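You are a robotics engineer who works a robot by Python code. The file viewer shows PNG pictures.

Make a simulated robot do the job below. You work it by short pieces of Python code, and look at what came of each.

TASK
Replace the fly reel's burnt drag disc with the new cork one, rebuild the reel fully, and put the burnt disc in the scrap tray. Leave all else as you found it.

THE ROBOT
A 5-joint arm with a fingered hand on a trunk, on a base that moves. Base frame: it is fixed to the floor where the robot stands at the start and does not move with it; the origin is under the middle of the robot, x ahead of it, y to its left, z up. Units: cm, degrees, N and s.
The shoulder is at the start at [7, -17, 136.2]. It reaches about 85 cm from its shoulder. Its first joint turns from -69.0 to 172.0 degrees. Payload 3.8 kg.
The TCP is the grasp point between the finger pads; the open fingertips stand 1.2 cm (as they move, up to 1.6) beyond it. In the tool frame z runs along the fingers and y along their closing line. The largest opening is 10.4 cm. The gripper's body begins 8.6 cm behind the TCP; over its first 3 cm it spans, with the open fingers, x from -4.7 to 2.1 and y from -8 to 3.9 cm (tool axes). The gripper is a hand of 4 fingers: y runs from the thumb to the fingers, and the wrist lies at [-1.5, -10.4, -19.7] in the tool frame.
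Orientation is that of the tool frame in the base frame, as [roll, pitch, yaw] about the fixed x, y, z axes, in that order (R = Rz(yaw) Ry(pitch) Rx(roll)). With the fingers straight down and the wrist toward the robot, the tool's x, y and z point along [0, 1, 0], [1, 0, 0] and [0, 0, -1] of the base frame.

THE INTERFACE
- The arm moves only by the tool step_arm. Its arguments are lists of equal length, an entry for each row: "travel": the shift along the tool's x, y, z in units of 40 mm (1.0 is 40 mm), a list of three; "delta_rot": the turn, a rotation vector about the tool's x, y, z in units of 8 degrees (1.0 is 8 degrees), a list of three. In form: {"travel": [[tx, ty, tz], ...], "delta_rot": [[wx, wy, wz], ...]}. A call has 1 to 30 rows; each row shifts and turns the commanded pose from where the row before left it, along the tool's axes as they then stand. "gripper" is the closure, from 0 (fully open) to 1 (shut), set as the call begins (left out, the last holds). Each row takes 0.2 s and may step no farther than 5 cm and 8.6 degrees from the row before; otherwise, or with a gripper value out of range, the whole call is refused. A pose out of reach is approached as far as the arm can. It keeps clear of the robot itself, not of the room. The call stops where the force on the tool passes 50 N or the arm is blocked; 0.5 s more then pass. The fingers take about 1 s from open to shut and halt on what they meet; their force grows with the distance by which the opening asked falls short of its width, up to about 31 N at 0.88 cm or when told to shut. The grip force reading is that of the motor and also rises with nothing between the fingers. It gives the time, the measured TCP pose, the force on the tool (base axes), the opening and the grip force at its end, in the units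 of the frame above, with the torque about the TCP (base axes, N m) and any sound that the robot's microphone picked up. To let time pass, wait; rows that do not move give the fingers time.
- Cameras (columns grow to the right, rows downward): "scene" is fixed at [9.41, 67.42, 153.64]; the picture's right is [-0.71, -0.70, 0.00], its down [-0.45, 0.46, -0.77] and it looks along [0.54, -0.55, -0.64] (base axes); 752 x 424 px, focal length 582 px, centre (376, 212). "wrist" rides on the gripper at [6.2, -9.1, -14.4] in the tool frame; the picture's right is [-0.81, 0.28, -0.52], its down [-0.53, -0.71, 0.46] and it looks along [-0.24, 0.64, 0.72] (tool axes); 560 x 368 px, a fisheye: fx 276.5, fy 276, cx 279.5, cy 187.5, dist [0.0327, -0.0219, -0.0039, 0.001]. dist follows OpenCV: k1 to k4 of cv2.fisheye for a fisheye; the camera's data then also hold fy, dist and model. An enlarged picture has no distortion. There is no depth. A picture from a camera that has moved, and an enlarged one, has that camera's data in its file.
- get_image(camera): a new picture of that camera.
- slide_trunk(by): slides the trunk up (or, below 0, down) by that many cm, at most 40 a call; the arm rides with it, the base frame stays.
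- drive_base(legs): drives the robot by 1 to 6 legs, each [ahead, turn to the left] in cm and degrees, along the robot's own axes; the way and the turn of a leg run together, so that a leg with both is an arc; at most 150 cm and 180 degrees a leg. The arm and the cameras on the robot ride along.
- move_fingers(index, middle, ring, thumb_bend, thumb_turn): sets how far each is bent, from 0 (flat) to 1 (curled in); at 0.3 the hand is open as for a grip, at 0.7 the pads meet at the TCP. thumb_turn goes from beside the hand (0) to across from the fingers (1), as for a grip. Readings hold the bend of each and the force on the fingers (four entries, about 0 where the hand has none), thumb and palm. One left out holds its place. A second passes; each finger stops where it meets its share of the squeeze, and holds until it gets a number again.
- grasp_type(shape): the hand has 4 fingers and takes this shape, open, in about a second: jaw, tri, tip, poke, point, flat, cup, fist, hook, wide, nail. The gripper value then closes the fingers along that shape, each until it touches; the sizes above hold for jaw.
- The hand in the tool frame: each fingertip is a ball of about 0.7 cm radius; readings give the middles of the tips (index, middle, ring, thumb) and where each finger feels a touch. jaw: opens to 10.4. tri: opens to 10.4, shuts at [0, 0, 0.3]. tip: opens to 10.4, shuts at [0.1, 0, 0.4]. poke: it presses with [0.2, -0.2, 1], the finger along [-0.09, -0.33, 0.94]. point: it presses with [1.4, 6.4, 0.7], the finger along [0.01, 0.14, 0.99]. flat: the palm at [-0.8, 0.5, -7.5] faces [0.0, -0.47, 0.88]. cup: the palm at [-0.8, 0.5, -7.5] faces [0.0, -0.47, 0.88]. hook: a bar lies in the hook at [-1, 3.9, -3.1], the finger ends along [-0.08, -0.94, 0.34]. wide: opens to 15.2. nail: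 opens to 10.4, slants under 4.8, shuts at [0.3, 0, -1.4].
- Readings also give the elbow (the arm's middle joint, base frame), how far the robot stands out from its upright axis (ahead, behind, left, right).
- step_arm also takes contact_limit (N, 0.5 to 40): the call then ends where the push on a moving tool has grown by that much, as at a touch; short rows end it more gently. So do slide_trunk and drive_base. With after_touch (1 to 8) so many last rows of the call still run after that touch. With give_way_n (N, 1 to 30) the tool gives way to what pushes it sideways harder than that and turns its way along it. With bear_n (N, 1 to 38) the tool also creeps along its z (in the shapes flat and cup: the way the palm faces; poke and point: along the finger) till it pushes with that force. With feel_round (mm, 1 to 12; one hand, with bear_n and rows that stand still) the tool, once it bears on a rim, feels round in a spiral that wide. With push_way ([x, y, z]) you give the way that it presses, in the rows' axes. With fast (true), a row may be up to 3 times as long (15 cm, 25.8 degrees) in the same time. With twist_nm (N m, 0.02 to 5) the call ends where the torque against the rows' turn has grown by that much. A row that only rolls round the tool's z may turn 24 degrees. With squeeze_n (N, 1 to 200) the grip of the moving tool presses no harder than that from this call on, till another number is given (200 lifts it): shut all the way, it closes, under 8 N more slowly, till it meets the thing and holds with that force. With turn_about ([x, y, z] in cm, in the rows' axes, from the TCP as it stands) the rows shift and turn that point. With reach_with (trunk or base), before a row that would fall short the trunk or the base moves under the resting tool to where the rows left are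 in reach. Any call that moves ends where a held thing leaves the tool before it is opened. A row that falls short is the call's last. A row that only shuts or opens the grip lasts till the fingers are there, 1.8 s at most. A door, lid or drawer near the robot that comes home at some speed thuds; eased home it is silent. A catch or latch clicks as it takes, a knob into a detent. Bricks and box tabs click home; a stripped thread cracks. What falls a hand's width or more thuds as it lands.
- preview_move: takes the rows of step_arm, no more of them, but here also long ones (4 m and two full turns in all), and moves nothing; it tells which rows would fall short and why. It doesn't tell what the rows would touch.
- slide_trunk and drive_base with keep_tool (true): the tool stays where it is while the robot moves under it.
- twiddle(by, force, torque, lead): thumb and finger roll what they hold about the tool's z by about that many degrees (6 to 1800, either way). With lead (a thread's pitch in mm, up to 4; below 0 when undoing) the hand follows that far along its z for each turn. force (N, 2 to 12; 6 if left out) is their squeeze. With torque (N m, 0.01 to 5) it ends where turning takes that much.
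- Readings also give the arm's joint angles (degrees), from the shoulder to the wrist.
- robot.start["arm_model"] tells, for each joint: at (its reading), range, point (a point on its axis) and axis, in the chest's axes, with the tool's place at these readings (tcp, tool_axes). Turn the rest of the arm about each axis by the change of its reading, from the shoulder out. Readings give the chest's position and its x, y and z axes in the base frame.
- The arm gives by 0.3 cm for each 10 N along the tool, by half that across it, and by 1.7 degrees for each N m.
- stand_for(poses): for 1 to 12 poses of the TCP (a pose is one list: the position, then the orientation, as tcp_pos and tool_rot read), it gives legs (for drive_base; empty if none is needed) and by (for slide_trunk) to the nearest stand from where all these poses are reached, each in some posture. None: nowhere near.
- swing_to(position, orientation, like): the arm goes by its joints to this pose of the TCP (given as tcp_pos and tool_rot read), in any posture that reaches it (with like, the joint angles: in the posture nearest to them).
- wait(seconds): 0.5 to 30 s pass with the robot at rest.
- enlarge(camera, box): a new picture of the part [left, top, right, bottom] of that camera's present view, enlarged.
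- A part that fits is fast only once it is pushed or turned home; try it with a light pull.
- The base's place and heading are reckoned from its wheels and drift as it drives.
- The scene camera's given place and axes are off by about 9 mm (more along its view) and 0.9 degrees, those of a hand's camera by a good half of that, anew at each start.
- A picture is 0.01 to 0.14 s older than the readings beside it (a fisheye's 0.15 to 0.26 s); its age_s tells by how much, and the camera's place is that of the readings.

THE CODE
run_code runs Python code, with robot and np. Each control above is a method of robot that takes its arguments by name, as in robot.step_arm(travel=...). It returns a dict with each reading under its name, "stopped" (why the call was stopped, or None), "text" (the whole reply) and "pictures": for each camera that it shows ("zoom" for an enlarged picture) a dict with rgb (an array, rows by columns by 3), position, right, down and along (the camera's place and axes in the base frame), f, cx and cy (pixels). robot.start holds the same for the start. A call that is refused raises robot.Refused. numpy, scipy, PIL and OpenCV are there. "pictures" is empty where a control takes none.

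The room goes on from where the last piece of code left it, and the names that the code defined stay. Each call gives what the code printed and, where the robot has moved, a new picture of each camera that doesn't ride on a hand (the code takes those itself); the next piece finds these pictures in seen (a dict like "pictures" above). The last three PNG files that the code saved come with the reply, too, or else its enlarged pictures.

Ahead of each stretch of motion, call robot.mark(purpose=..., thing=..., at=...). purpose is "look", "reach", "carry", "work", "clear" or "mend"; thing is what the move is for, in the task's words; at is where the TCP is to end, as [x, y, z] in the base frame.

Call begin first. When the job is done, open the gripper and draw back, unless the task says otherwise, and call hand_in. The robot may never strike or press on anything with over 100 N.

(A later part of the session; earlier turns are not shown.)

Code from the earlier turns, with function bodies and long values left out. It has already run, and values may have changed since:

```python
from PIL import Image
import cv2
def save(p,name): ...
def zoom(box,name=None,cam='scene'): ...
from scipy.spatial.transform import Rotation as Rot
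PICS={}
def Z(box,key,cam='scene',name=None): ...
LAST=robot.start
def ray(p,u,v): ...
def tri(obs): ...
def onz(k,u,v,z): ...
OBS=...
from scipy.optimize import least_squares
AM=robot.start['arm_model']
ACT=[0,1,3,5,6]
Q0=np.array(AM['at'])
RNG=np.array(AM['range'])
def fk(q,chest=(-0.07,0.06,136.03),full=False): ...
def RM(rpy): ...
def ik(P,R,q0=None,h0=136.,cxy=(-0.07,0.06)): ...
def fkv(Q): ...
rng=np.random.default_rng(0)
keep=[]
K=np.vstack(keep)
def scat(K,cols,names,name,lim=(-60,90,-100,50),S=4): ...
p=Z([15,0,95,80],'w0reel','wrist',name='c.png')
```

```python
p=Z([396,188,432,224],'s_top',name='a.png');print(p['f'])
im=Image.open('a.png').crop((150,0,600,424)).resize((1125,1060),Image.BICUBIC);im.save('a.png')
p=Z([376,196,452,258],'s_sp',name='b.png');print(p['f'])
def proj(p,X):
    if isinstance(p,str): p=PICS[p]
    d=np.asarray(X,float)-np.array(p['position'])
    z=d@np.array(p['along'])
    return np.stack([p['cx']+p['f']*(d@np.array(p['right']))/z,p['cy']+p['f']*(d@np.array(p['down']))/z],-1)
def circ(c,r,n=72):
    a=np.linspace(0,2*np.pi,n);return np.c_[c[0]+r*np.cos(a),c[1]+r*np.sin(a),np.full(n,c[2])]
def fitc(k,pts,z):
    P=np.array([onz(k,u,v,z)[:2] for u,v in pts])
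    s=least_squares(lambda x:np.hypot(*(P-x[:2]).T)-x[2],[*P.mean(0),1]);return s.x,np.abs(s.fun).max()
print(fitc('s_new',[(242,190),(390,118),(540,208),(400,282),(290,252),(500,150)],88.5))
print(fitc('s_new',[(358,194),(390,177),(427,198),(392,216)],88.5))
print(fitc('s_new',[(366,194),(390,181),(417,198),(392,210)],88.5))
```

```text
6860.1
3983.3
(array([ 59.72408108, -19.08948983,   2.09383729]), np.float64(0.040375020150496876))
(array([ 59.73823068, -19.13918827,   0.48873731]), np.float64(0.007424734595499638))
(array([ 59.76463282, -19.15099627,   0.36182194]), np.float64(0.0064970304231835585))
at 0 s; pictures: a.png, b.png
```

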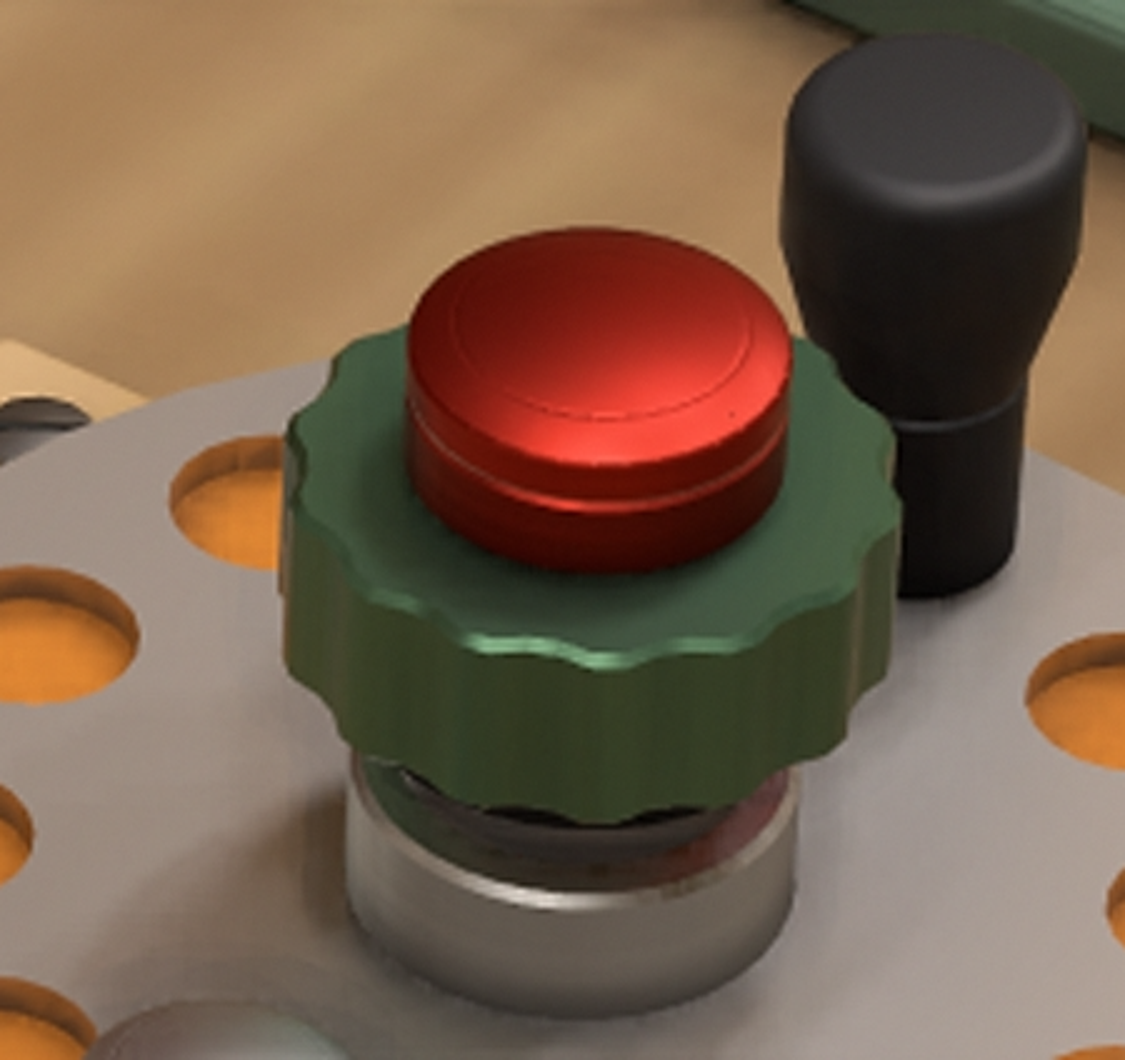

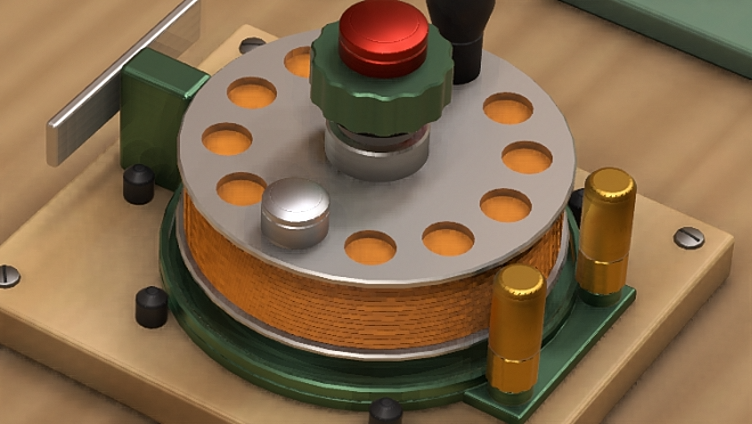

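```python
def fitring(k,pts,c,z0=92):
    def f(x):
        P=np.array([onz(k,u,v,x[0])[:2] for u,v in pts]);return np.hypot(*(P-c).T)-x[1]
    s=least_squares(f,[z0,1.]);return s.x.round(2),np.abs(s.fun).max().round(2)
T=lambda pts:[(150+u/2.5,v/2.5) for u,v in pts]
x,e=fitc('s_top',T([(408,345),(600,228),(792,352),(600,465),(470,430),(740,425)]),95.3);print(x,e)
c=x[:2]
print('cap bottom',fitring('s_top',T([(412,470),(500,553),(600,575),(700,557),(785,470)]),c,94.5))
print('knob top',fitring('s_top',T([(287,430),(300,500),(480,645),(605,665),(745,650),(900,500),(893,435)]),c,94.5))
print('knob bot',fitring('s_top',T([(287,668),(345,760),(600,824),(845,752),(888,672)]),c,93.5))
print('hub top',fitring('s_top',T([(350,770),(420,865),(570,905),(720,870),(798,780)]),c,92.5))
print('hub bot',fitring('s_top',T([(346,890),(420,978),(570,1018),(720,985),(795,895)]),c,92))
print('bearing bot',fitring('s_top',T([(400,775),(480,842),(580,862),(680,846),(730,812)]),c,92.5))
print('flange top',fitring('s_sp',[(178,150),(240,58),(575,165),(380,280),(240,243),(520,243)],c,92))
print('flange low',fitring('s_sp',[(178,230),(240,318),(380,357),(470,343),(568,240)],c,90))
print('frame',fitring('s_sp',[(160,240),(230,345),(380,394),(450,388)],c,88))
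for n,u,v,z in (('handle',150+933/2.5,110/2.5,94.77),): print(n,onz('s_top',u,v,z))
print('foot',[onz('s_sp',u,v,z).round(2) for u,v,z in((52,122,91),(125,68,91),(150,48,91),(208,75,91))])
```

```text
[55.88584193 11.19335228  1.03099889] 0.023462916949709367
cap bottom (array([94.54,  1.03]), np.float64(0.03))
knob top (array([94.43,  1.68]), np.float64(0.05))
knob bot (array([93.3 ,  1.71]), np.float64(0.05))
hub top (array([92.36,  1.24]), np.float64(0.04))
hub bot (array([91.55,  1.26]), np.float64(0.01))
bearing bot (array([92.47,  1.02]), np.float64(0.01))
flange top (array([91.52,  4.72]), np.float64(0.07))
flange low (array([89.13,  4.75]), np.float64(0.01))
frame (array([88.36,  5.15]), np.float64(0.16))
handle [56.36375724  7.80672296 94.77      ]
foot [array([62.58, 15.54, 91.  ]), array([62.76, 12.81, 91.  ]), array([62.87, 11.81, 91.  ]), array([61.11, 11.57, 91.  ])]
at 0 s; pictures: none, as the robot has not moved
```

```python
TA=np.array(AM['tool_axes']).T
def unit(v): v=np.array(v,float);return v/np.linalg.norm(v)
aT=TA.T@unit(AM['axis'][6]);wT=TA.T@(np.array(AM['point'][5])-np.array(AM['tcp']));print(aT,wT)
def newton(P,Q,yaw,it=25):
    # P n x3 chest-relative; solves 5 joints for position + vertical tool
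    Q=Q.copy()
    for _ in range(it):
        p,R,_p=fkv(Q);r=np.c_[p-P,30*R[:,0,2],30*R[:,1,2]]
        J=np.zeros((len(Q),5,5))
        for j in range(5):
            Qd=Q.copy();Qd[:,j]+=.01;p2,R2,_p=fkv(Qd);J[:,:,j]=(np.c_[p2-P,30*R2[:,0,2],30*R2[:,1,2]]-r)/.01
        d=-np.linalg.solve(J.transpose(0,2,1)@J+1e-4*np.eye(5),(J.transpose(0,2,1)@r[:,:,None]))[:,:,0]
        s=np.minimum(1,20/np.abs(d).max(1).clip(1e-9));Q+=d*s[:,None]
    p,R,pts=fkv(Q);e=np.linalg.norm(np.c_[p-P,30*R[:,0,2],30*R[:,1,2]],axis=1)+100*(R[:,2,2]>0)
    Q=(Q+180)%360-180
    return Q,np.degrees(np.arctan2(R[:,1,0],R[:,0,0])),e,pts
xs=np.arange(80,14,-5.);ys=np.arange(15,-81,-5.)
G=np.array([(x,y) for x in xs for y in ys])
for zr in (-55,-45,-35,-25):
    P=np.c_[G,np.full(len(G),zr)]
    Q,yw,e,_=newton(P,np.tile([10,15,70,-40,0.],(len(G),1)),0)
    marg=np.minimum(Q-RNG[ACT,0],RNG[ACT,1]-Q).min(1)
    ok=(e<.05)&(marg>0)
    print('z',zr,'yaw');print('    '+' '.join(f'{y:4.0f}' for y in ys))
    for i,x in enumerate(xs):
        print(f'{x:3.0f} '+' '.join(f'{yw[i*len(ys)+j]:4.0f}' if ok[i*len(ys)+j] else '   .' for j in range(len(ys))))
```

```text
[-4.60017203e-07  6.01822496e-01  7.98629885e-01] [ -1.502902 -10.44015  -19.7297  ]
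z -55 yaw
      15   10    5    0   -5  -10  -15  -20  -25  -30  -35  -40  -45  -50  -55  -60  -65  -70  -75  -80
 80    .    .    .    .    .    .    .    .    .    .    .    .    .    .    .    .    .    .    .    .
 75    .    .    .    .    .    .    .    .    .    .    .    .    .    .    .    .    .    .    .    .
 70    .    .    .    .    .    .    .    .    .    .    .    .    .    .    .    .    .    .    .    .
 65    .    .    .  110  104   97   91   84   77   71   65    .    .    .    .    .    .    .    .    .
 60    .  125  118  112  105   98   91   84   76   69   63   56   50    .    .    .    .    .    .    .
 55    .  128  121  113  106   98   91   83   76   68   61   53   46   39   35    .    .    .    .    .
 50    .    .  123  114  106   98   91   83   75   67   59   50   42   33   26   23    .    .    .    .
 45    .    .    .  115  107   99   91   83   75   67   58   49   38   27   17   11   12    .    .    .
 40    .    .    .  115  106   98   91   83   75   67   58   48   36   21    4   -7   -7    .    .    .
 35    .    .    .    .  105   98   91   84   77   69   61   50   35   10    .  -56  -34  -15    .    .
 30    .    .    .    .  103   96   91   85   79   73   66   57   42    .    .    .    .  -35    .    .
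 25    .    .    .    .   98   94   90   86   83   80   78   77   77   33    .    .    .    .    .    .
 20    .    .    .    .    .   91   90   89   88   90   95  100  102   98   89   34    .    .    .    .
 15    .    .    .    .    .   88   90   92   95  101  110  115  116  111  101   88   70    .    .    .
z -45 yaw
      15   10    5    0   -5  -10  -15  -20  -25  -30  -35  -40  -45  -50  -55  -60  -65  -70  -75  -80
 80    .    .    .    .    .    .    .    .    .    .    .    .    .    .    .    .    .    .    .    .
 75    .    .    .    .    .    .    .    .    .    .    .    .    .    .    .    .    .    .    .    .
 70    .    .  115  110  104   97   91   84   77   71   65   60    .    .    .    .    .    .    .    .
 65    .  125  119  113  106   98   91   83   76   68   61   55   49   45    .    .    .    .    .    .
 60    .  130  123  115  107   99   91   82   74   66   58   50   43   37   33    .    .    .    .    .
 55    .    .  127  118  109  100   91   82   73   64   55   45   37   29   23   20    .    .    .    .
 50    .    .    .  120  110  100   91   81   72   62   51   41   29   19   11    6    7    .    .    .
 45    .    .    .  122  111  101   91   81   71   60   48   35   21    6   -7  -13  -12   -4    .    .
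 40    .    .    .    .  112  101   91   81   71   59   46   29    8  -25    .  -55  -38  -25    .    .
 35    .    .    .    .  111  101   91   81   71   60   45   23    .    .    .    .  -70  -47  -25    .
 30    .    .    .    .    .   99   91   83   74   65   50   13    .    .    .    .    .  -66  -43    .
 25    .    .    .    .    .   95   90   86   83    .    .   33    .    .    .    .    .    .  -56    .
 20    .    .    .    .    .    .    .   92    .    .    .   13    .    .    .    .    .    .    .    .
 15    .    .    .    .    .    .    .    .    .    .    .    3    .    .    .    .    .    .    .    .
z -35 yaw
      15   10    5    0   -5  -10  -15  -20  -25  -30  -35  -40  -45  -50  -55  -60  -65  -70  -75  -80
 80    .    .    .    .    .    .    .    .    .    .    .    .    .    .    .    .    .    .    .    .
 75    .    .    .  108  103   97   91   84   78   72   67    .    .    .    .    .    .    .    .    .
 70    .  123  118  112  105   98   91   83   76   69   62   57   52   51    .    .    .    .    .    .
 65    .  129  122  115  107   99   91   82   74   66   58   51   45   40   38    .    .    .    .    .
 60    .    .  127  119  110  100   91   81   72   63   54   45   37   31   27   25    .    .    .    .
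 55    .    .    .  122  112  101   91   80   70   59   49   38   29   21   15   12   13    .    .    .
 50    .    .    .  126  114  103   91   79   68   56   43   31   18    7   -0   -4   -3    3    .    .
 45    .    .    .    .  117  104   91   79   66   52   37   21    4    .  -24  -27  -24  -16   -3    .
 40    .    .    .    .  119  105   91   78   64   48   30    .    .    .    .    .  -53  -38  -23    .
 35    .    .    .    .    .    .    .    .    .   45    .    .    .    .    .    .  -90  -62  -42  -19
 30    .    .    .    .    .    .    .    .    .    .    .    .    .    .    .    .    .  -85  -60  -36
 25    .    .    .    .    .    .    .    .    .    .    .    .    .    .    .    .    .    .  -75  -50
 20    .    .    .    .    .    .    .    .    .    .    .    .    .    .    .    .    .    .    .    .
 15    .    .    .    .    .    .    .    .    .    .    .    .    .    .    .    .    .    .    .    .
z -25 yaw
      15   10    5    0   -5  -10  -15  -20  -25  -30  -35  -40  -45  -50  -55  -60  -65  -70  -75  -80
 80    .    .    .    .    .    .    .    .    .    .    .    .    .    .    .    .    .    .    .    .
 75    .    .  113  108  103   97   91   84   78   72   67   63    .    .    .    .    .    .    .    .
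 70    .  123  118  112  106   98   91   83   75   68   62   56   51   49    .    .    .    .    .    .
 65    .    .  124  116  108  100   91   82   73   65   57   49   43   39   37   39    .    .    .    .
 60    .    .  129  120  111  101   91   81   71   61   51   43   35   29   25   24   28    .    .    .
 55    .    .    .  125  114  103   91   79   68   57   45   35   26   18   13   11   12   19    .    .
 50    .    .    .    .    .    .    .    .    .    .    .    .    .    .   -2   -5   -4    1   14    .
 45    .    .    .    .    .    .    .    .    .    .    .    .    .    .    .    .  -23  -17   -6    .
 40    .    .    .    .    .    .    .    .    .    .    .    .    .    .    .    .    .  -37  -25   -7
 35    .    .    .    .    .    .    .    .    .    .    .    .    .    .    .    .    .    .  -44  -25
 30    .    .    .    .    .    .    .    .    .    .    .    .    .    .    .    .    .    .  -63  -42
 25    .    .    .    .    .    .    .    .    .    .    .    .    .    .    .    .    .    .  -81  -57
 20    .    .    .    .    .    .    .    .    .    .    .    .    .    .    .    .    .    .    .  -70
 15    .    .    .    .    .    .    .    .    .    .    .    .    .    .    .    .    .    .    .    .
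at 0 s; pictures: none, as the robot has not moved
```

```python
print('edge',onz('s_mat',672,148,86.7).round(1))
S0=dict(robot.start['pictures']['scene']);PICS['s0']=S0
for u,v in((616,114),(388,423),(500,272),(398,50)): print(onz('s0',u,v,86.7).round(1))
for u,v in((262,52),(333,213),(118,362),(0,158)): print('card',onz('s0',u,v,86.7).round(1))
for u,v in((402,33),(585,140),(362,368),(175,228)): print('tray',onz('s_tray',u,v,89).round(1))
TG=np.array([[55.7,11.3,89],[55.7,11.3,101],[51,-7,88.5],[51,-7,100],[57.6,-5.8,88.5],[64.3,-4.7,88.5],[64.3,-4.7,100],[52.1,-13.7,88.5],[52.1,-13.7,100],[58.8,-12.5,88.5],[65.4,-11.4,88.5],[72,-10.3,88.5],[53.3,-20.4,88.5],[53.3,-20.4,97],[60,-19.3,88.5],[60,-19.3,100],[66.5,-18.1,88.5],[51,37,89],[51,37,98]])
res=[]
C=[(bx,by,hd,h) for bx in(-4,0,4,8) for by in(10,15,20,25,30) for hd in(5,10,15,20,25,30) for h in(128,132,136,140)]
PP=[]
for bx,by,hd,h in C:
    Rz=Rot.from_euler('z',hd,degrees=True).as_matrix();PP.append((TG-[bx,by,h])@Rz)
PP=np.vstack(PP)
Q,yw,e,_=newton(PP,np.tile([10,15,70,-40,0.],(len(PP),1)),0,15)
Q2,yw2,e2,_=newton(PP+[0,0,1],Q,0,4)
marg=np.minimum(Q-RNG[ACT,0],RNG[ACT,1]-Q);marg[:,2]-=10
marg=marg.min(1);marg[(e>.05)|(e2>.05)]=-50
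n=len(TG)
for i,c in enumerate(C):
    s=slice(i*n,i*n+n);m=marg[s];g=np.abs(yw2[s]-yw[s])
    res.append((np.delete(m,11).min(),m[11],g.max(),c,yw[s][0]+c[2],g[0]))
res.sort(key=lambda r:-(min(r[0],8)-5*r[2]))
for r in res[:25]: print(np.round(r[:3],1),r[3],round(r[4]),round(r[5],2))
```

```text
edge [ 52.  -38.1  86.7]
[ 51.  -51.6  86.7]
[35.6 38.7 86.7]
[40.9  7.2 86.7]
[108.5 -41.9  86.7]
card [133.5 -15.6  86.7]
card [70.7 16.  86.7]
card [68.2 58.  86.7]
card [131.2  51.4  86.7]
tray [55.7 32.6 89. ]
tray [46.7 31.3 89. ]
tray [45.2 43.6 89. ]
tray [54.5 44.6 89. ]
[  1.1 -50.    1.3] (-4, 30, 5, 128) 79 0.22
[ -3.4 -50.    0.9] (-4, 25, 5, 128) 89 0.09
[  4.3 -50.    2.5] (-4, 20, 15, 140) 92 0.25
[ -2.7 -50.    1.1] (-4, 25, 5, 132) 89 0.09
[-2.7 27.7  1.2] (-4, 20, 10, 128) 93 0.09
[-0.9 12.2  1.5] (0, 30, 5, 132) 80 0.27
[  0.8 -50.    1.9] (-4, 15, 15, 140) 99 0.1
[ -0.1 -50.    1.7] (0, 30, 5, 136) 81 0.27
[ -1.2 -50.    1.5] (-4, 20, 10, 136) 94 0.1
[  3.5 -50.    2.5] (-4, 20, 15, 136) 91 0.26
[-2.8 16.7  1.2] (-4, 25, 10, 128) 84 0.24
[-2.  14.3  1.4] (-4, 20, 10, 132) 94 0.1
[ -2.  -50.    1.5] (-4, 10, 15, 140) 107 0.03
[ -3.3 -50.    1.2] (-4, 15, 10, 140) 102 0.04
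[ 2.2 11.6  2.4] (-4, 10, 20, 140) 104 0.1
[-0.1 16.9  2. ] (-4, 15, 15, 136) 99 0.1
[-0.9 31.   1.8] (-4, 15, 15, 132) 99 0.1
[ -5.4 -50.    1. ] (-4, 20, 5, 136) 98 0.04
[-3.  22.8  1.5] (-4, 10, 15, 136) 107 0.03
[ -4.4 -50.    1.2] (-4, 15, 10, 136) 102 0.04
[ -5.9 -50.    1. ] (-4, 10, 10, 140) 110 0.16
[-4.6 42.8  1.3] (-4, 10, 15, 128) 107 0.03
[ -3.4 -50.    1.5] (0, 25, 5, 140) 90 0.09
[-4.8 26.5  1.3] (0, 30, 5, 128) 79 0.27
[-3.9 34.9  1.5] (-4, 10, 15, 132) 107 0.03
at 0 s; pictures: none, as the robot has not moved
```

```python
NM=['reel','reelH','p1','p1H','p2','s1','s1H','p3','p3H','p4','p5','p6','s2','s2H','new','newH','p7','tray','trayH']
TG[-2:]=[[52,35.5,89],[52,35.5,97]]
def show(bx,by,hd,h):
    Rz=Rot.from_euler('z',hd,degrees=True).as_matrix();PP=(TG-[bx,by,h])@Rz
    Q,yw,e,pts=newton(PP,np.tile([10,15,70,-40,0.],(len(PP),1)),0,20)
    Q2,yw2,e2,_=newton(PP+[0,0,1],Q,0,4)
    print('stand',bx,by,hd,h)
    for i,nm in enumerate(NM): print('  ',nm.ljust(6),PP[i].round(0),Q[i].round(0),'yaw',round(yw[i]+hd),'dz',round(yw2[i]-yw[i],2),'e',round(e[i],2),'elbow',(Rz@pts[2][i]+[bx,by,h]).round(0))
show(-2,20,10,134);show(0,22,8,134);show(-2,14,14,134)
```

```text
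stand -2 20 10 134
   reel   [ 55. -19. -45.] [ 12.   4.  98. -74.   6.] yaw 94 dz -0.1 e 0.0 elbow [ 18.   4. 102.]
   reelH  [ 55. -19. -33.] [ 21.   4. 112. -96.   7.] yaw 93 dz -0.08 e 0.0 elbow [ 23.   5. 104.]
   p1     [ 48. -36. -46.] [  1.  26. 105. -79.  47.] yaw 59 dz -1.01 e 0.0 elbow [ 14. -10. 104.]
   p1H    [ 48. -36. -34.] [  11.   29.  117. -106.   53.] yaw 47 dz -0.77 e 0.0 elbow [ 19. -10. 106.]
   p2     [ 54. -36. -46.] [ 13.  22.  91. -74.  38.] yaw 63 dz -0.68 e 0.0 elbow [ 20.  -6. 104.]
   s1     [ 61. -36. -46.] [ 25.  19.  74. -67.  29.] yaw 67 dz -0.46 e 0.0 elbow [ 26.  -4. 106.]
   s1H    [ 61. -36. -34.] [ 31.  21.  88. -88.  31.] yaw 63 dz -0.3 e 0.0 elbow [ 28.  -4. 108.]
   p3     [ 47. -43. -46.] [  5.  32.  97. -82.  61.] yaw 42 dz -1.42 e 0.0 elbow [ 16. -12. 105.]
   p3H    [ 47. -43. -34.] [  15.   35.  108. -109.   67.] yaw 28 dz -0.87 e 0.0 elbow [ 21. -13. 108.]
   p4     [ 54. -43. -46.] [ 16.  28.  83. -74.  48.] yaw 50 dz -0.89 e 0.0 elbow [ 21.  -9. 106.]
   p5     [ 61. -43. -46.] [ 28.  24.  66. -65.  37.] yaw 57 dz -0.59 e 0.0 elbow [ 27.  -6. 108.]
   p6     [ 68. -43. -46.] [ 46.  21.  36. -50.  25.] yaw 65 dz -0.51 e 0.0 elbow [ 34.  -3. 114.]
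   s2     [ 47. -49. -46.] [ 10.  35.  85. -85.  72.] yaw 25 dz -1.74 e 0.0 elbow [ 19. -14. 107.]
   s2H    [ 47. -49. -37.] [  18.   38.   92. -105.   77.] yaw 12 dz -1.1 e 0.0 elbow [ 22. -14. 109.]
   new    [ 54. -49. -46.] [ 21.  32.  72. -73.  55.] yaw 39 dz -1.03 e 0.0 elbow [ 24. -11. 108.]
   newH   [ 54. -49. -34.] [ 28.  36.  84. -96.  59.] yaw 29 dz -0.52 e 0.0 elbow [ 27. -12. 111.]
   p7     [ 61. -49. -46.] [ 34.  28.  52. -60.  40.] yaw 49 dz -0.71 e 0.0 elbow [ 30.  -8. 111.]
   tray   [ 56.   6. -45.] [ 20. -22.  82. -72. -36.] yaw 138 dz 0.61 e 0.0 elbow [ 19.  19. 105.]
   trayH  [ 56.   6. -37.] [ 24. -24.  92. -87. -38.] yaw 142 dz 0.49 e 0.0 elbow [ 21.  21. 107.]
stand 0 22 8 134
   reel   [ 54. -18. -45.] [ 10.   4. 102. -75.   6.] yaw 93 dz -0.1 e 0.0 elbow [ 18.   5. 101.]
   reelH  [ 54. -18. -33.] [ 19.   4. 116. -98.   6.] yaw 92 dz -0.08 e 0.0 elbow [ 23.   6. 103.]
   p1     [ 46. -36. -45.] [ -1.  27. 107. -80.  49.] yaw 56 dz -1.08 e 0.0 elbow [ 14.  -9. 104.]
   p1H    [ 46. -36. -34.] [  10.   30.  119. -107.   55.] yaw 44 dz -0.83 e 0.0 elbow [ 20.  -9. 106.]
   p2     [ 53. -36. -45.] [ 11.  23.  94. -75.  39.] yaw 61 dz -0.71 e 0.0 elbow [ 20.  -6. 104.]
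   s1     [ 60. -35. -45.] [ 23.  19.  78. -68.  30.] yaw 65 dz -0.48 e 0.0 elbow [ 26.  -3. 106.]
   s1H    [ 60. -35. -34.] [ 29.  22.  91. -90.  32.] yaw 60 dz -0.32 e 0.0 elbow [ 29.  -4. 108.]
   p3     [ 47. -43. -45.] [  3.  32.  98. -83.  63.] yaw 39 dz -1.51 e 0.0 elbow [ 16. -11. 106.]
   p3H    [ 47. -43. -34.] [  14.   35.  109. -111.   69.] yaw 24 dz -0.91 e 0.0 elbow [ 22. -12. 108.]
   p4     [ 53. -42. -45.] [ 14.  28.  86. -75.  49.] yaw 48 dz -0.93 e 0.0 elbow [ 22.  -8. 106.]
   p5     [ 60. -42. -45.] [ 26.  24.  69. -66.  38.] yaw 55 dz -0.61 e 0.0 elbow [ 28.  -5. 108.]
   p6     [ 67. -42. -45.] [ 42.  21.  43. -53.  26.] yaw 62 dz -0.47 e 0.0 elbow [ 34.  -3. 112.]
   s2     [ 47. -49. -45.] [ 10.  36.  86. -86.  73.] yaw 22 dz -1.83 e 0.0 elbow [ 20. -12. 107.]
   s2H    [ 47. -49. -37.] [  17.   38.   93. -106.   79.] yaw 8 dz -1.15 e 0.0 elbow [ 23. -13. 109.]
   new    [ 54. -49. -45.] [ 20.  32.  74. -74.  56.] yaw 36 dz -1.07 e 0.0 elbow [ 24. -10. 108.]
   newH   [ 54. -49. -34.] [ 27.  36.  85. -97.  60.] yaw 26 dz -0.54 e 0.0 elbow [ 27. -11. 111.]
   p7     [ 60. -49. -45.] [ 32.  28.  55. -62.  42.] yaw 47 dz -0.72 e 0.0 elbow [ 30.  -7. 110.]
   tray   [ 53.   6. -45.] [ 16. -24.  88. -74. -40.] yaw 138 dz 0.72 e 0.0 elbow [ 18.  21. 105.]
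   trayH  [ 53.   6. -37.] [ 21. -26.  97. -90. -42.] yaw 144 dz 0.59 e 0.0 elbow [ 21.  23. 106.]
stand -2 14 14 134
   reel   [ 55. -17. -45.] [ 13.   1.  98. -74.   2.] yaw 102 dz -0.04 e 0.0 elbow [ 19.   1. 102.]
   reelH  [ 55. -17. -33.] [ 21.   2. 112. -96.   2.] yaw 102 dz -0.03 e 0.0 elbow [ 24.   2. 103.]
   p1     [ 46. -33. -45.] [ -2.  24. 109. -79.  43.] yaw 68 dz -0.92 e 0.0 elbow [ 14. -14. 103.]
   p1H    [ 46. -33. -34.] [   9.   27.  122. -106.   48.] yaw 57 dz -0.76 e 0.0 elbow [ 20. -14. 105.]
   p2     [ 53. -34. -45.] [ 10.  21.  96. -75.  36.] yaw 70 dz -0.65 e 0.0 elbow [ 20. -10. 103.]
   s1     [ 60. -34. -45.] [ 22.  18.  79. -69.  29.] yaw 73 dz -0.46 e 0.0 elbow [ 26.  -7. 105.]
   s1H    [ 60. -34. -34.] [ 28.  20.  93. -90.  31.] yaw 69 dz -0.31 e 0.0 elbow [ 29.  -8. 107.]
   p3     [ 46. -40. -45.] [  0.  31. 103. -82.  59.] yaw 51 dz -1.42 e 0.0 elbow [ 16. -17. 105.]
   p3H    [ 46. -40. -34.] [  11.   34.  114. -111.   66.] yaw 36 dz -0.95 e 0.0 elbow [ 22. -17. 107.]
   p4     [ 53. -40. -45.] [ 12.  27.  90. -76.  48.] yaw 57 dz -0.92 e 0.0 elbow [ 21. -14. 105.]
   p5     [ 59. -41. -45.] [ 24.  24.  73. -68.  38.] yaw 62 dz -0.62 e 0.0 elbow [ 27. -10. 107.]
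   p6     [ 66. -41. -45.] [ 39.  21.  49. -56.  27.] yaw 68 dz -0.46 e 0.0 elbow [ 33.  -7. 111.]
   s2     [ 45. -47. -45.] [  5.  35.  94. -87.  73.] yaw 31 dz -1.97 e 0.0 elbow [ 19. -18. 107.]
   s2H    [ 45. -47. -37.] [  13.   38.  100. -109.   80.] yaw 16 dz -1.33 e 0.0 elbow [ 23. -19. 109.]
   new    [ 52. -47. -45.] [ 16.  32.  81. -77.  58.] yaw 43 dz -1.16 e 0.0 elbow [ 23. -16. 107.]
   newH   [ 52. -47. -34.] [  24.   35.   92. -101.   62.] yaw 32 dz -0.61 e 0.0 elbow [ 27. -17. 110.]
   p7     [ 59. -48. -45.] [ 28.  28.  63. -66.  44.] yaw 52 dz -0.76 e 0.0 elbow [ 29. -12. 109.]
   tray   [ 58.   8. -45.] [ 24. -23.  75. -69. -36.] yaw 143 dz 0.59 e 0.0 elbow [ 21.  16. 107.]
   trayH  [ 58.   8. -37.] [ 28. -25.  85. -84. -38.] yaw 148 dz 0.45 e 0.0 elbow [ 22.  17. 108.]
at 0 s; pictures: none, as the robot has not moved
```

```python
for u,v in((556,95),(624,24)): print('wall',onz('s0',u,v,0).round(0))
bx,by,hd=-2,19,12
Rz=Rot.from_euler('z',hd,degrees=True).as_matrix()
for tgt in ([53,9,106],[50,2,108]):
    PP=(np.array([tgt])-[bx,by,136])@Rz
    Q,yw,e,pts=newton(PP,np.array([[10,15,70,-40,0.]]),0,20);print(Q.round(1),yw+hd,e)
    s=np.linspace(0,1,11)[:,None];QQ=Q0[ACT]*(1-s)+Q*s
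    p,R,pts=fkv(QQ)
    for i in range(11): print((Rz@p[i]+[bx,by,136]).round(0),'toolz',(Rz@R[i][:,2]).round(2),'wrist',(Rz@pts[3][i]+[bx,by,136]).round(0),'elbow',(Rz@pts[2][i]+[bx,by,136]).round(0))
```

```text
wall [ 138. -202.    0.]
wall [ 157. -319.    0.]
[[  20.     8.6  121.6 -105.6   13.5]] [88.15530567] [3.88717033e-14]
[ 43.   1. 103.] toolz [ 0. -0. -1.] wrist [ 33.  -3. 122.] elbow [ 33. -17. 147.]
[ 48.  -3. 106.] toolz [ 0.2  -0.05 -0.98] wrist [ 34.  -5. 123.] elbow [ 28. -22. 145.]
[ 51.  -7. 109.] toolz [ 0.34 -0.12 -0.93] wrist [ 34.  -7. 124.] elbow [ 23. -26. 142.]
[ 52. -11. 110.] toolz [ 0.41 -0.21 -0.89] wrist [ 34.  -8. 124.] elbow [ 19. -28. 137.]
[ 52. -14. 110.] toolz [ 0.41 -0.28 -0.87] wrist [ 35.  -9. 123.] elbow [ 16. -29. 130.]
[ 52. -16. 109.] toolz [ 0.37 -0.32 -0.87] wrist [ 35.  -8. 122.] elbow [ 14. -27. 124.]
[ 52. -15. 108.] toolz [ 0.29 -0.31 -0.9 ] wrist [ 36.  -7. 122.] elbow [ 14. -24. 118.]
[ 52. -12. 106.] toolz [ 0.21 -0.26 -0.94] wrist [ 38.  -4. 121.] elbow [ 15. -19. 112.]
[ 52.  -6. 104.] toolz [ 0.13 -0.18 -0.97] wrist [ 39.  -1. 122.] elbow [ 18. -13. 108.]
[ 53.   1. 104.] toolz [ 0.06 -0.09 -0.99] wrist [ 41.   3. 123.] elbow [ 21.  -6. 106.]
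[ 53.   9. 106.] toolz [-0. -0. -1.] wrist [ 43.   8. 126.] elbow [ 23.   2. 105.]
[[  17.7   19.6  129.3 -115.4   32. ]] [69.29538391] [1.64001948e-14]
[ 43.   1. 103.] toolz [ 0. -0. -1.] wrist [ 33.  -3. 122.] elbow [ 33. -17. 147.]
[ 48.  -3. 106.] toolz [ 0.2  -0.04 -0.98] wrist [ 34.  -5. 124.] elbow [ 28. -22. 146.]
[ 50.  -7. 109.] toolz [ 0.34 -0.11 -0.93] wrist [ 34.  -6. 124.] elbow [ 24. -26. 143.]
[ 52. -10. 111.] toolz [ 0.42 -0.19 -0.89] wrist [ 34.  -7. 124.] elbow [ 20. -28. 138.]
[ 52. -14. 112.] toolz [ 0.44 -0.27 -0.86] wrist [ 34.  -8. 124.] elbow [ 17. -29. 133.]
[ 52. -15. 112.] toolz [ 0.4  -0.32 -0.86] wrist [ 34.  -7. 124.] elbow [ 15. -28. 127.]
[ 51. -15. 111.] toolz [ 0.34 -0.32 -0.88] wrist [ 35.  -6. 124.] elbow [ 15. -26. 121.]
[ 50. -14. 109.] toolz [ 0.26 -0.28 -0.92] wrist [ 36.  -4. 124.] elbow [ 16. -22. 115.]
[ 50. -10. 108.] toolz [ 0.17 -0.2  -0.96] wrist [ 37.  -2. 124.] elbow [ 17. -17. 111.]
[ 50.  -5. 107.] toolz [ 0.08 -0.1  -0.99] wrist [ 39.   1. 126.] elbow [ 20. -11. 108.]
[ 50.   2. 108.] toolz [-0. -0. -1.] wrist [ 40.   4. 128.] elbow [ 23.  -5. 106.]
at 0 s; pictures: none, as the robot has not moved
```

```python
def rd(r,keys=('stopped','time','tcp_pos','tool_rot','contact_force','torque','opening','gripper_force','bend','finger forces','fingertips','joint angles','chest position')):
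    global LAST
    LAST=r
    print(' | '.join(f'{k}: {r[k]}' for k in keys if k in r))
    ex=[k for k in r if k not in robot.start and k not in('text','pictures')]
    if ex: print('  extra:',{k:r[k] for k in ex})
robot.mark(purpose='reach',thing='fly reel',at=[43,1,103])
r=robot.drive_base(legs=[[0,96],[19.1,0],[0,-84]])
LAST=r;print(r['text'])
```

```text
time: 9.4
tcp_pos: [42.46, 0.51, 102.8]
tool_rot: [-179.9, 0.0, 102.0]
contact_force: [-0.8, 0.5, 0.3]
torque: [-0.04, 0.0, -0.02]
opening: 10.39
gripper_force: 0.1
shape: jaw
bend: [0.3, 0.3, 0.3, 0.3, 0.97]
finger forces: [0.1, 0.0, 0.0, 0.0, 0.0, 0.1]
fingertips: [[0.59, 5.75, 0.37], [-1.11, 5.81, 0.34], [-2.77, 5.91, -0.02], [0.04, -5.87, 0.21]]
joint angles: [-53.0, 130.8, 0.0, 136.3, 0.0, -46.3, 130.8]
elbow: [32.24, -17.43, 147.41]
trunk travel left (down, up): [-81.4, 12.6]
robot x, y, heading: [-2.85, 18.72, 11.9]
stands out: [48.0, 27.2, 30.9, 50.6]
chest position: [-2.77, 18.7, 136.3]
chest axes: [[0.9781, 0.208, -0.0002], [-0.208, 0.9781, 0.0], [0.0003, 0.0, 1.0]]
at 9 s; pictures: scene
```

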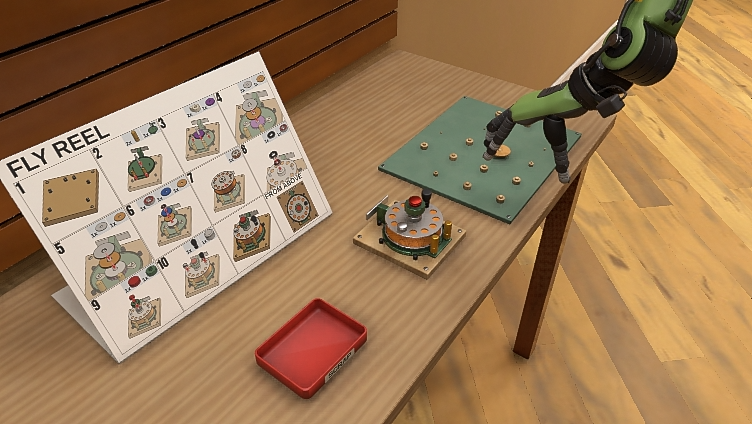

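```python
def W(key,name=None):
    r=robot.get_image(camera='wrist');p=dict(r['pictures']['wrist']);p['cam']='wrist'
    p['tcp']=np.array(LAST['tcp_pos'],float); p['rot']=np.array(LAST['tool_rot'],float);PICS[key]=p
    if name: Image.fromarray(p['rgb']).resize((1120,736),Image.BICUBIC).save(name)
    return p
p=W('w1','a.png')
def camtool(p):
    R=RM(p['rot']);return R.T@(p['position']-p['tcp']),R.T@np.c_[p['right'],p['down'],p['along']]
print(camtool(p));print(camtool(PICS['w0a']))
for i in range(2): print(robot.get_image(camera='wrist')['pictures']['wrist']['position'])
print(robot.get_image(camera='wrist')['text'])
```

```text
(array([  6.3367522 ,  -8.96285997, -14.3343787 ]), array([[-0.81022637, -0.5332585 , -0.24303642],
       [ 0.27527707, -0.71246219,  0.64541075],
       [-0.51738124,  0.45604418,  0.72407465]]))
(array([  6.39,  -8.97, -14.15]), array([[-0.8102, -0.5331, -0.2434],
       [ 0.2757, -0.7132,  0.6445],
       [-0.5173,  0.4551,  0.7248]]))
[ 32.4    4.85 117.15]
[ 32.4    4.85 117.15]
taken
at 9 s; pictures: a.png
```

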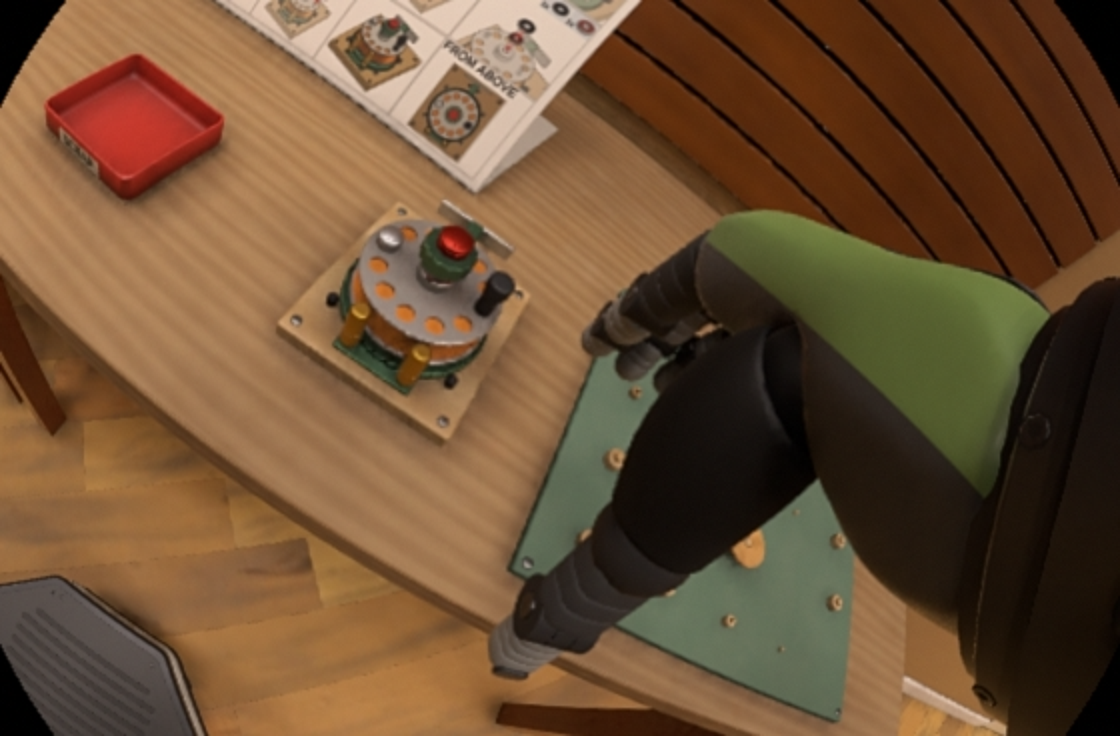

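```python
from scipy import ndimage as ndi
def fproj(p,X):
    d=np.asarray(X,float)-p['position'];x,y,z=d@p['right'],d@p['down'],d@p['along']
    r=np.hypot(x,y);th=np.arctan2(r,z);k=p['dist']
    td=th*(1+k[0]*th**2+k[1]*th**4+k[2]*th**6+k[3]*th**8)
    return np.array([p['cx']+p['f']*td*x/r,p['cy']+p['fy']*td*y/r]),th
def ZW(view,X,half,key=None,name=None):
    p=PICS[view];uv,th=fproj(p,X);h=max(half/np.linalg.norm(np.asarray(X)-p['position'])*p['f'],8)
    if th>1.05 or not(4<uv[0]<556 and 4<uv[1]<364): return None
    b=[max(0,uv[0]-h),max(0,uv[1]-h),min(560,uv[0]+h),min(368,uv[1]+h)]
    try: return Z([int(round(v)) for v in b],key or 'tmp','wrist',name)
    except robot.Refused as e: print('ref',e);return None
def ZS(X,half,key=None,name=None):
    uv=proj('s0',X);h=half/np.linalg.norm(np.asarray(X)-S0['position'])*582
    return Z([int(round(v)) for v in(uv[0]-h,uv[1]-h,uv[0]+h,uv[1]+h)],key or 'tmp','scene',name)
LM={k:tri(o)[0] for k,o in OBS.items() if k[0] in 'mpsb' }
LM['b_fl']=LM['b_nl']+LM['b_fr']-LM['b_nr'];LM['p9']=LM['p8']+LM['p4']-LM['p5']
LM['new']=tri(OBS['new'])[0]
def sheet(ims,name,n=6,S=200,labels=None):
    rows=(len(ims)+n-1)//n;out=np.zeros((rows*S,n*S,3),np.uint8)
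    for i,im in enumerate(ims):
        h,w=im.shape[:2];m=min(h,w);im=im[(h-m)//2:(h+m)//2,(w-m)//2:(w+m)//2]
        im=cv2.resize(im,(S,S),interpolation=cv2.INTER_AREA)
        if labels: cv2.putText(im,labels[i],(3,14),0,.5,(255,255,0),1)
        out[i//n*S:i//n*S+S,i%n*S:i%n*S+S]=im
    Image.fromarray(out).save(name)
ims=[];lb=[]
for k,X in LM.items():
    p=ZW('w1',X,2.5,'w1_'+k)
    if p: ims.append(p['rgb']);lb.append(k)
ZW('w1',[55.7,11.3,92],7,'w1_reel','b.png')
sheet(ims,'a.png',labels=lb)
ims=[];lb=[]
for k,X in LM.items():
    p=ZS(X,2.0,'s_'+k);ims.append(p['rgb']);lb.append(k)
sheet(ims,'c.png',labels=lb)
```

```text
at 9 s; pictures: b.png, a.png, c.png
```

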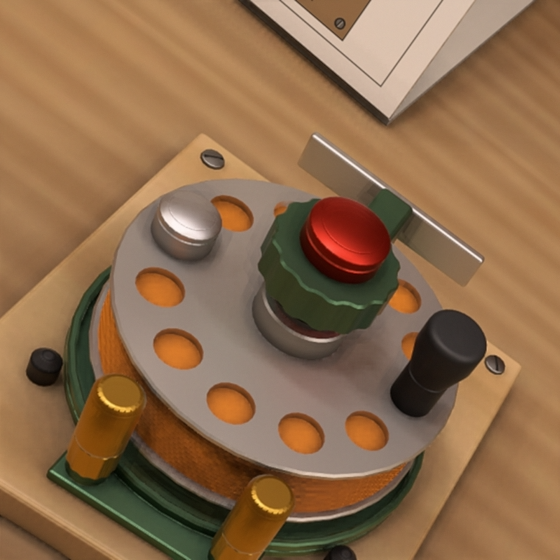

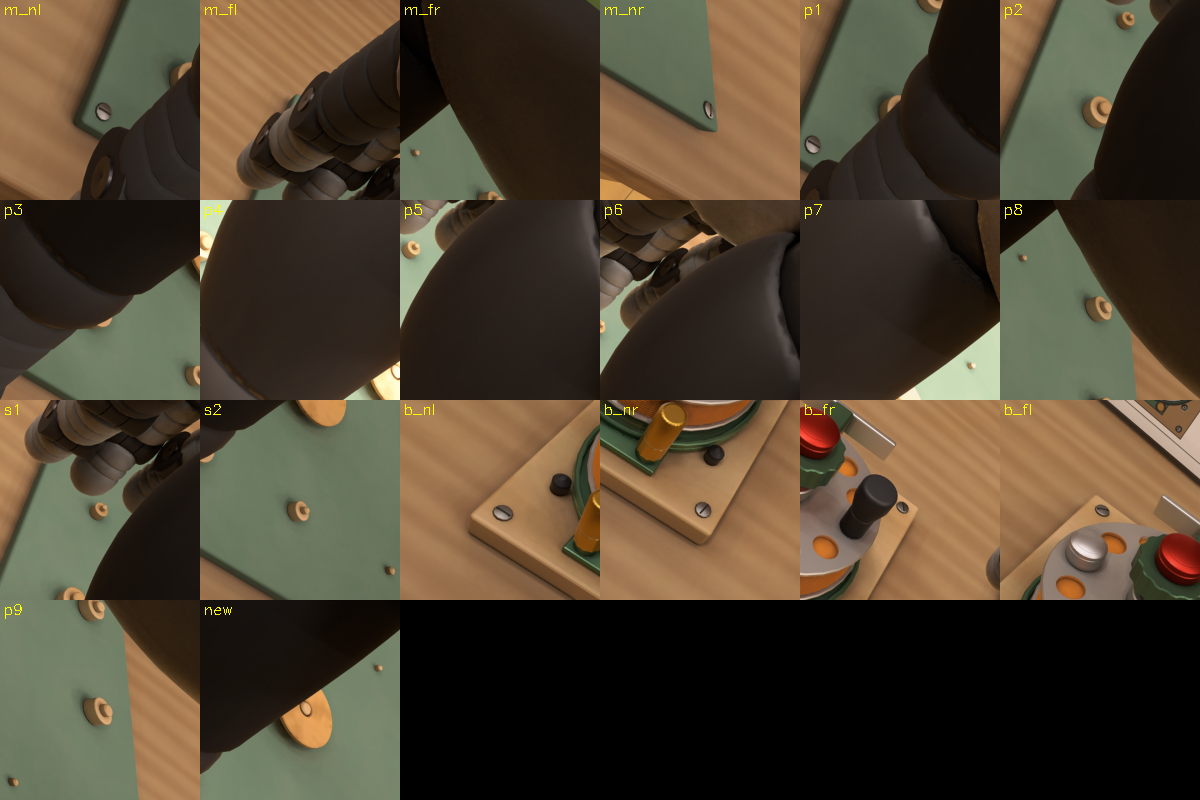

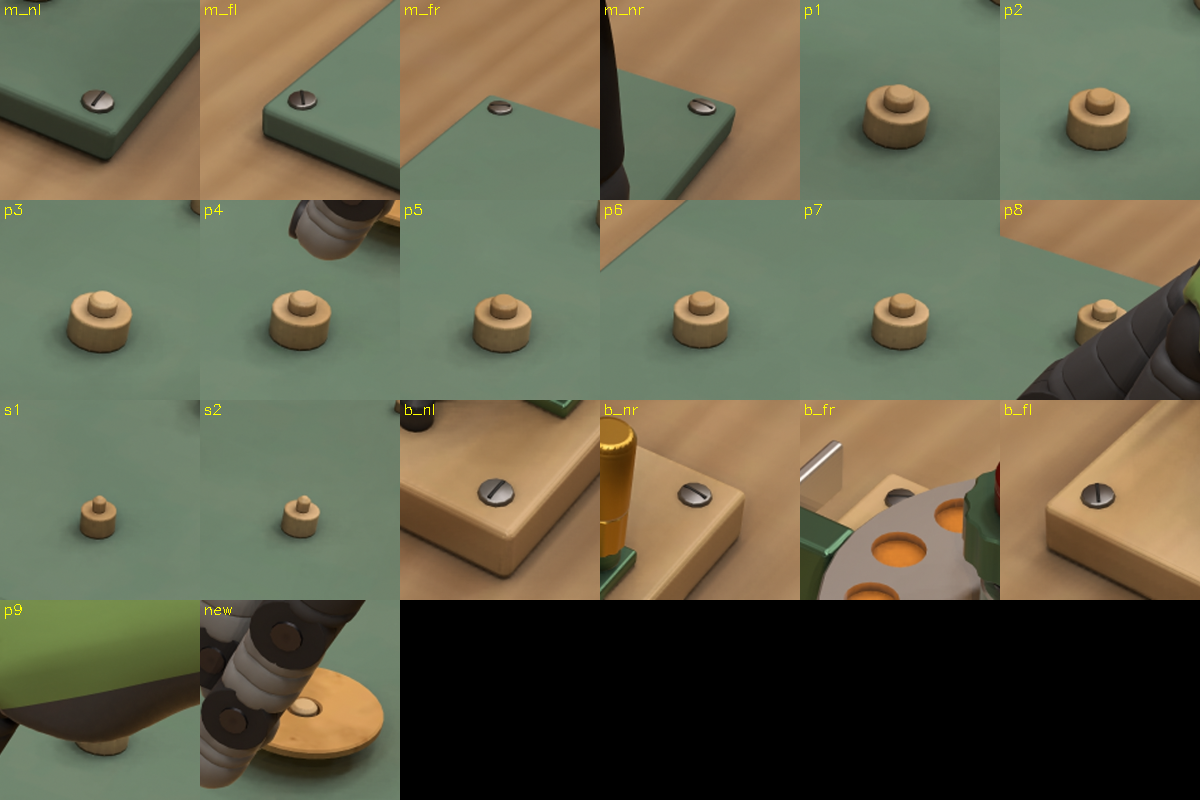

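```python
BASE=dict(p=np.array([-2.8,18.7,136.2]),hd=12.0)
def solve(P,h=None):
    Rz=Rot.from_euler('z',BASE['hd'],degrees=True).as_matrix();c=BASE['p'].copy()
    if h is not None: c[2]=h
    PP=(np.atleast_2d(np.array(P,float))-c)@Rz
    Q,yw,e,_=newton(PP,np.tile([15,15,85,-70,10.],(len(PP),1)),0,15)
    return Q,yw+BASE['hd'],e
P=[54.5,10.5,104]
Q,yw,e=solve(P);print(Q,yw,e)
like=np.zeros(7);like[ACT]=Q[0]
robot.mark(purpose='reach',thing='red cap of the fly reel',at=P)
try:
    r=robot.swing_to(position=P,orientation=[180,0,float(yw[0])],like=like.round(1).tolist());rd(r)
    W('w2','a.png')
except robot.Refused as e: print(e)
```

```text
[[ 20.78300476   6.17422689 114.52849171 -98.81410715   9.62129242]] [92.08777451] [1.02353941e-14]
stopped: None | time: 15.1 | tcp_pos: [54.55, 10.44, 103.96] | tool_rot: [180.0, -0.1, 92.0] | contact_force: [-0.2, -0.8, -0.2] | torque: [-0.01, 0.03, -0.03] | opening: 10.39 | gripper_force: 0.0 | bend: [0.3, 0.3, 0.3, 0.3, 0.97] | finger forces: [0.0, 0.1, 0.0, 0.0, 0.0, 0.0] | fingertips: [[0.59, 5.75, 0.37], [-1.11, 5.81, 0.34], [-2.77, 5.91, -0.02], [0.04, -5.87, 0.21]] | joint angles: [20.7, 6.2, 0.0, 114.8, 0.0, -99.0, 9.7] | chest position: [-2.8, 18.68, 136.3]
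at 15 s; pictures: scene, a.png
```

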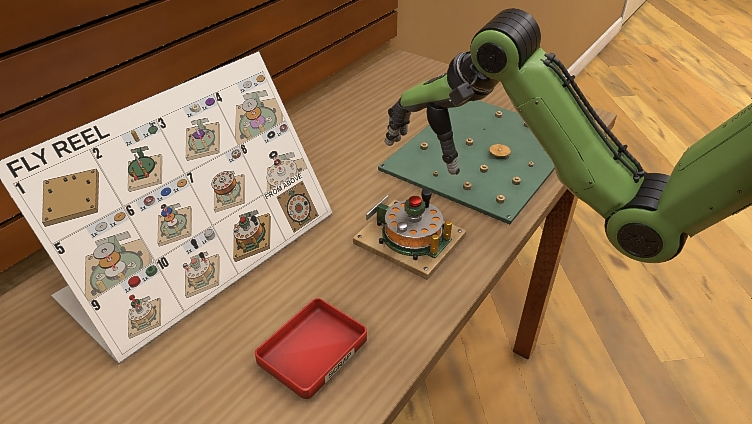

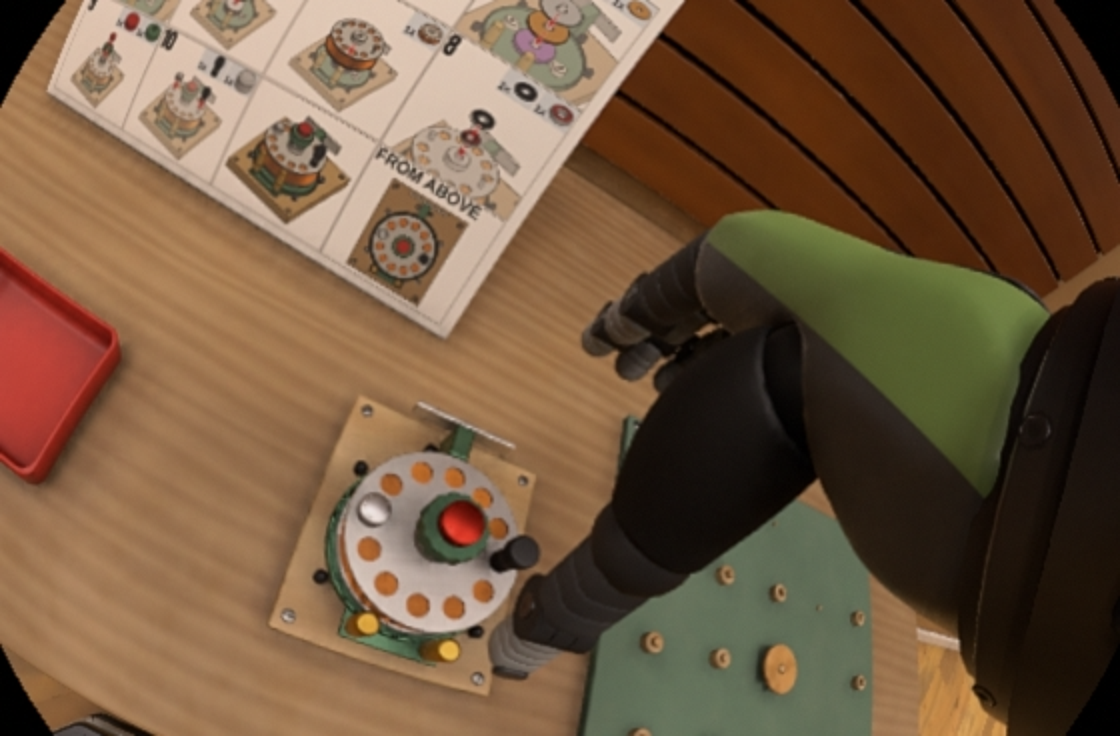

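```python
PED={'p':(0.77,0.8,0.36,0.35),'s':(0.47,0.6,0.18,0.35)} # pedestal r,h, pin r,h ; landmark = centre of pedestal top
for k in LM:
    if k[0] in 'ps': LM[k]=LM[k]-[0,0,.35]
def hullmask(p,pts,shape,ss=4):
    uv=proj(p,pts);h=cv2.convexHull(((uv+.5)*16).astype(np.int32))
    m=np.zeros(shape,np.uint8);cv2.fillConvexPoly(m,h-8,1,8,4);return m
def modelmask(p,k,X):
    sh=p['rgb'].shape[:2]
    if k[0] in 'ps':
        r,h,r2,h2=PED[k[0]]
        return hullmask(p,np.vstack([circ(X,r),circ(X-[0,0,h],r)]),sh)|hullmask(p,np.vstack([circ(X,r2),circ(X+[0,0,h2-.05],r2),circ(X+[0,0,h2],r2-.06)]),sh)
    if k=='new': return hullmask(p,np.vstack([circ(X-[0,0,.04],2.09),circ(X-[0,0,.26],2.09)]),sh)
    return hullmask(p,circ(X,.36),sh)
def measure(p,k,X,rad=1.5):
    im=cv2.GaussianBlur(p['rgb'].astype(np.float32),(0,0),1.0);R,G,B=im[...,0],im[...,1],im[...,2];s=R+G+B+1
    mm=modelmask(p,k,X);A=mm.sum()
    if A==0: return None
    c0=np.array(ndi.center_of_mass(mm))[::-1]
    if k[0] in 'psn': m=((R-G)/s>0.025)&((R-B)/s>.12)
    elif k[0]=='b': m=((R-B)/s<0.13)
    else: m=((G-R)/s<0.025)&((R-B)/s<.12)
    m=ndi.binary_fill_holes(ndi.binary_closing(m,iterations=3));m=ndi.binary_opening(m,iterations=2)
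    lab,n=ndi.label(m);best=None
    for i in range(1,n+1):
        a=(lab==i);ar=a.sum()/A
        if not .65<ar<1.45: continue
        c=np.array(ndi.center_of_mass(a))[::-1];d=c-c0
        sm=cv2.warpAffine(mm,np.float32([[1,0,d[0]],[0,1,d[1]]]),mm.shape[::-1])>0
        iou=(sm&a).sum()/(sm|a).sum()
        if iou>.75 and(best is None or np.linalg.norm(d)<best[0]): best=(np.linalg.norm(d),d,iou,ar,sm)
    if best is None: return None
    uv=proj(p,X)+best[1];v=p['rgb'].copy()
    cs,_=cv2.findContours(best[4].astype(np.uint8),cv2.RETR_EXTERNAL,cv2.CHAIN_APPROX_NONE);cv2.drawContours(v,cs,-1,(0,0,255),2)
    return uv,best[2],best[3],v
MEAS={}
def survey(view,name=None,take=True,keys=None):
    ims=[];lb=[]
    for k,X in LM.items():
        if keys and k not in keys: continue
        key=view+'_'+k;half=3.2 if k=='new' else 2.2
        if take: p=ZS(X,half,key) if view=='s' else ZW(view,X,half,key)
        else: p=PICS.get(key)
        if p is None: continue
        m=measure(p,k,X)
        if m is None: continue
        MEAS[(view,k)]=(key,m[0],m[1]);ims.append(m[3]);lb.append(f'{k} {m[1]:.2f} {m[2]:.2f}')
    if name and ims: sheet(ims,name,labels=lb)
    return lb
survey('s','a.png');survey('w2','b.png');survey('w1','c.png',take=False)
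_=ZW('w2',[55.7,11.3,93],6,'w2_reel')
```

```text
at 15 s; pictures: a.png, b.png, c.png
```

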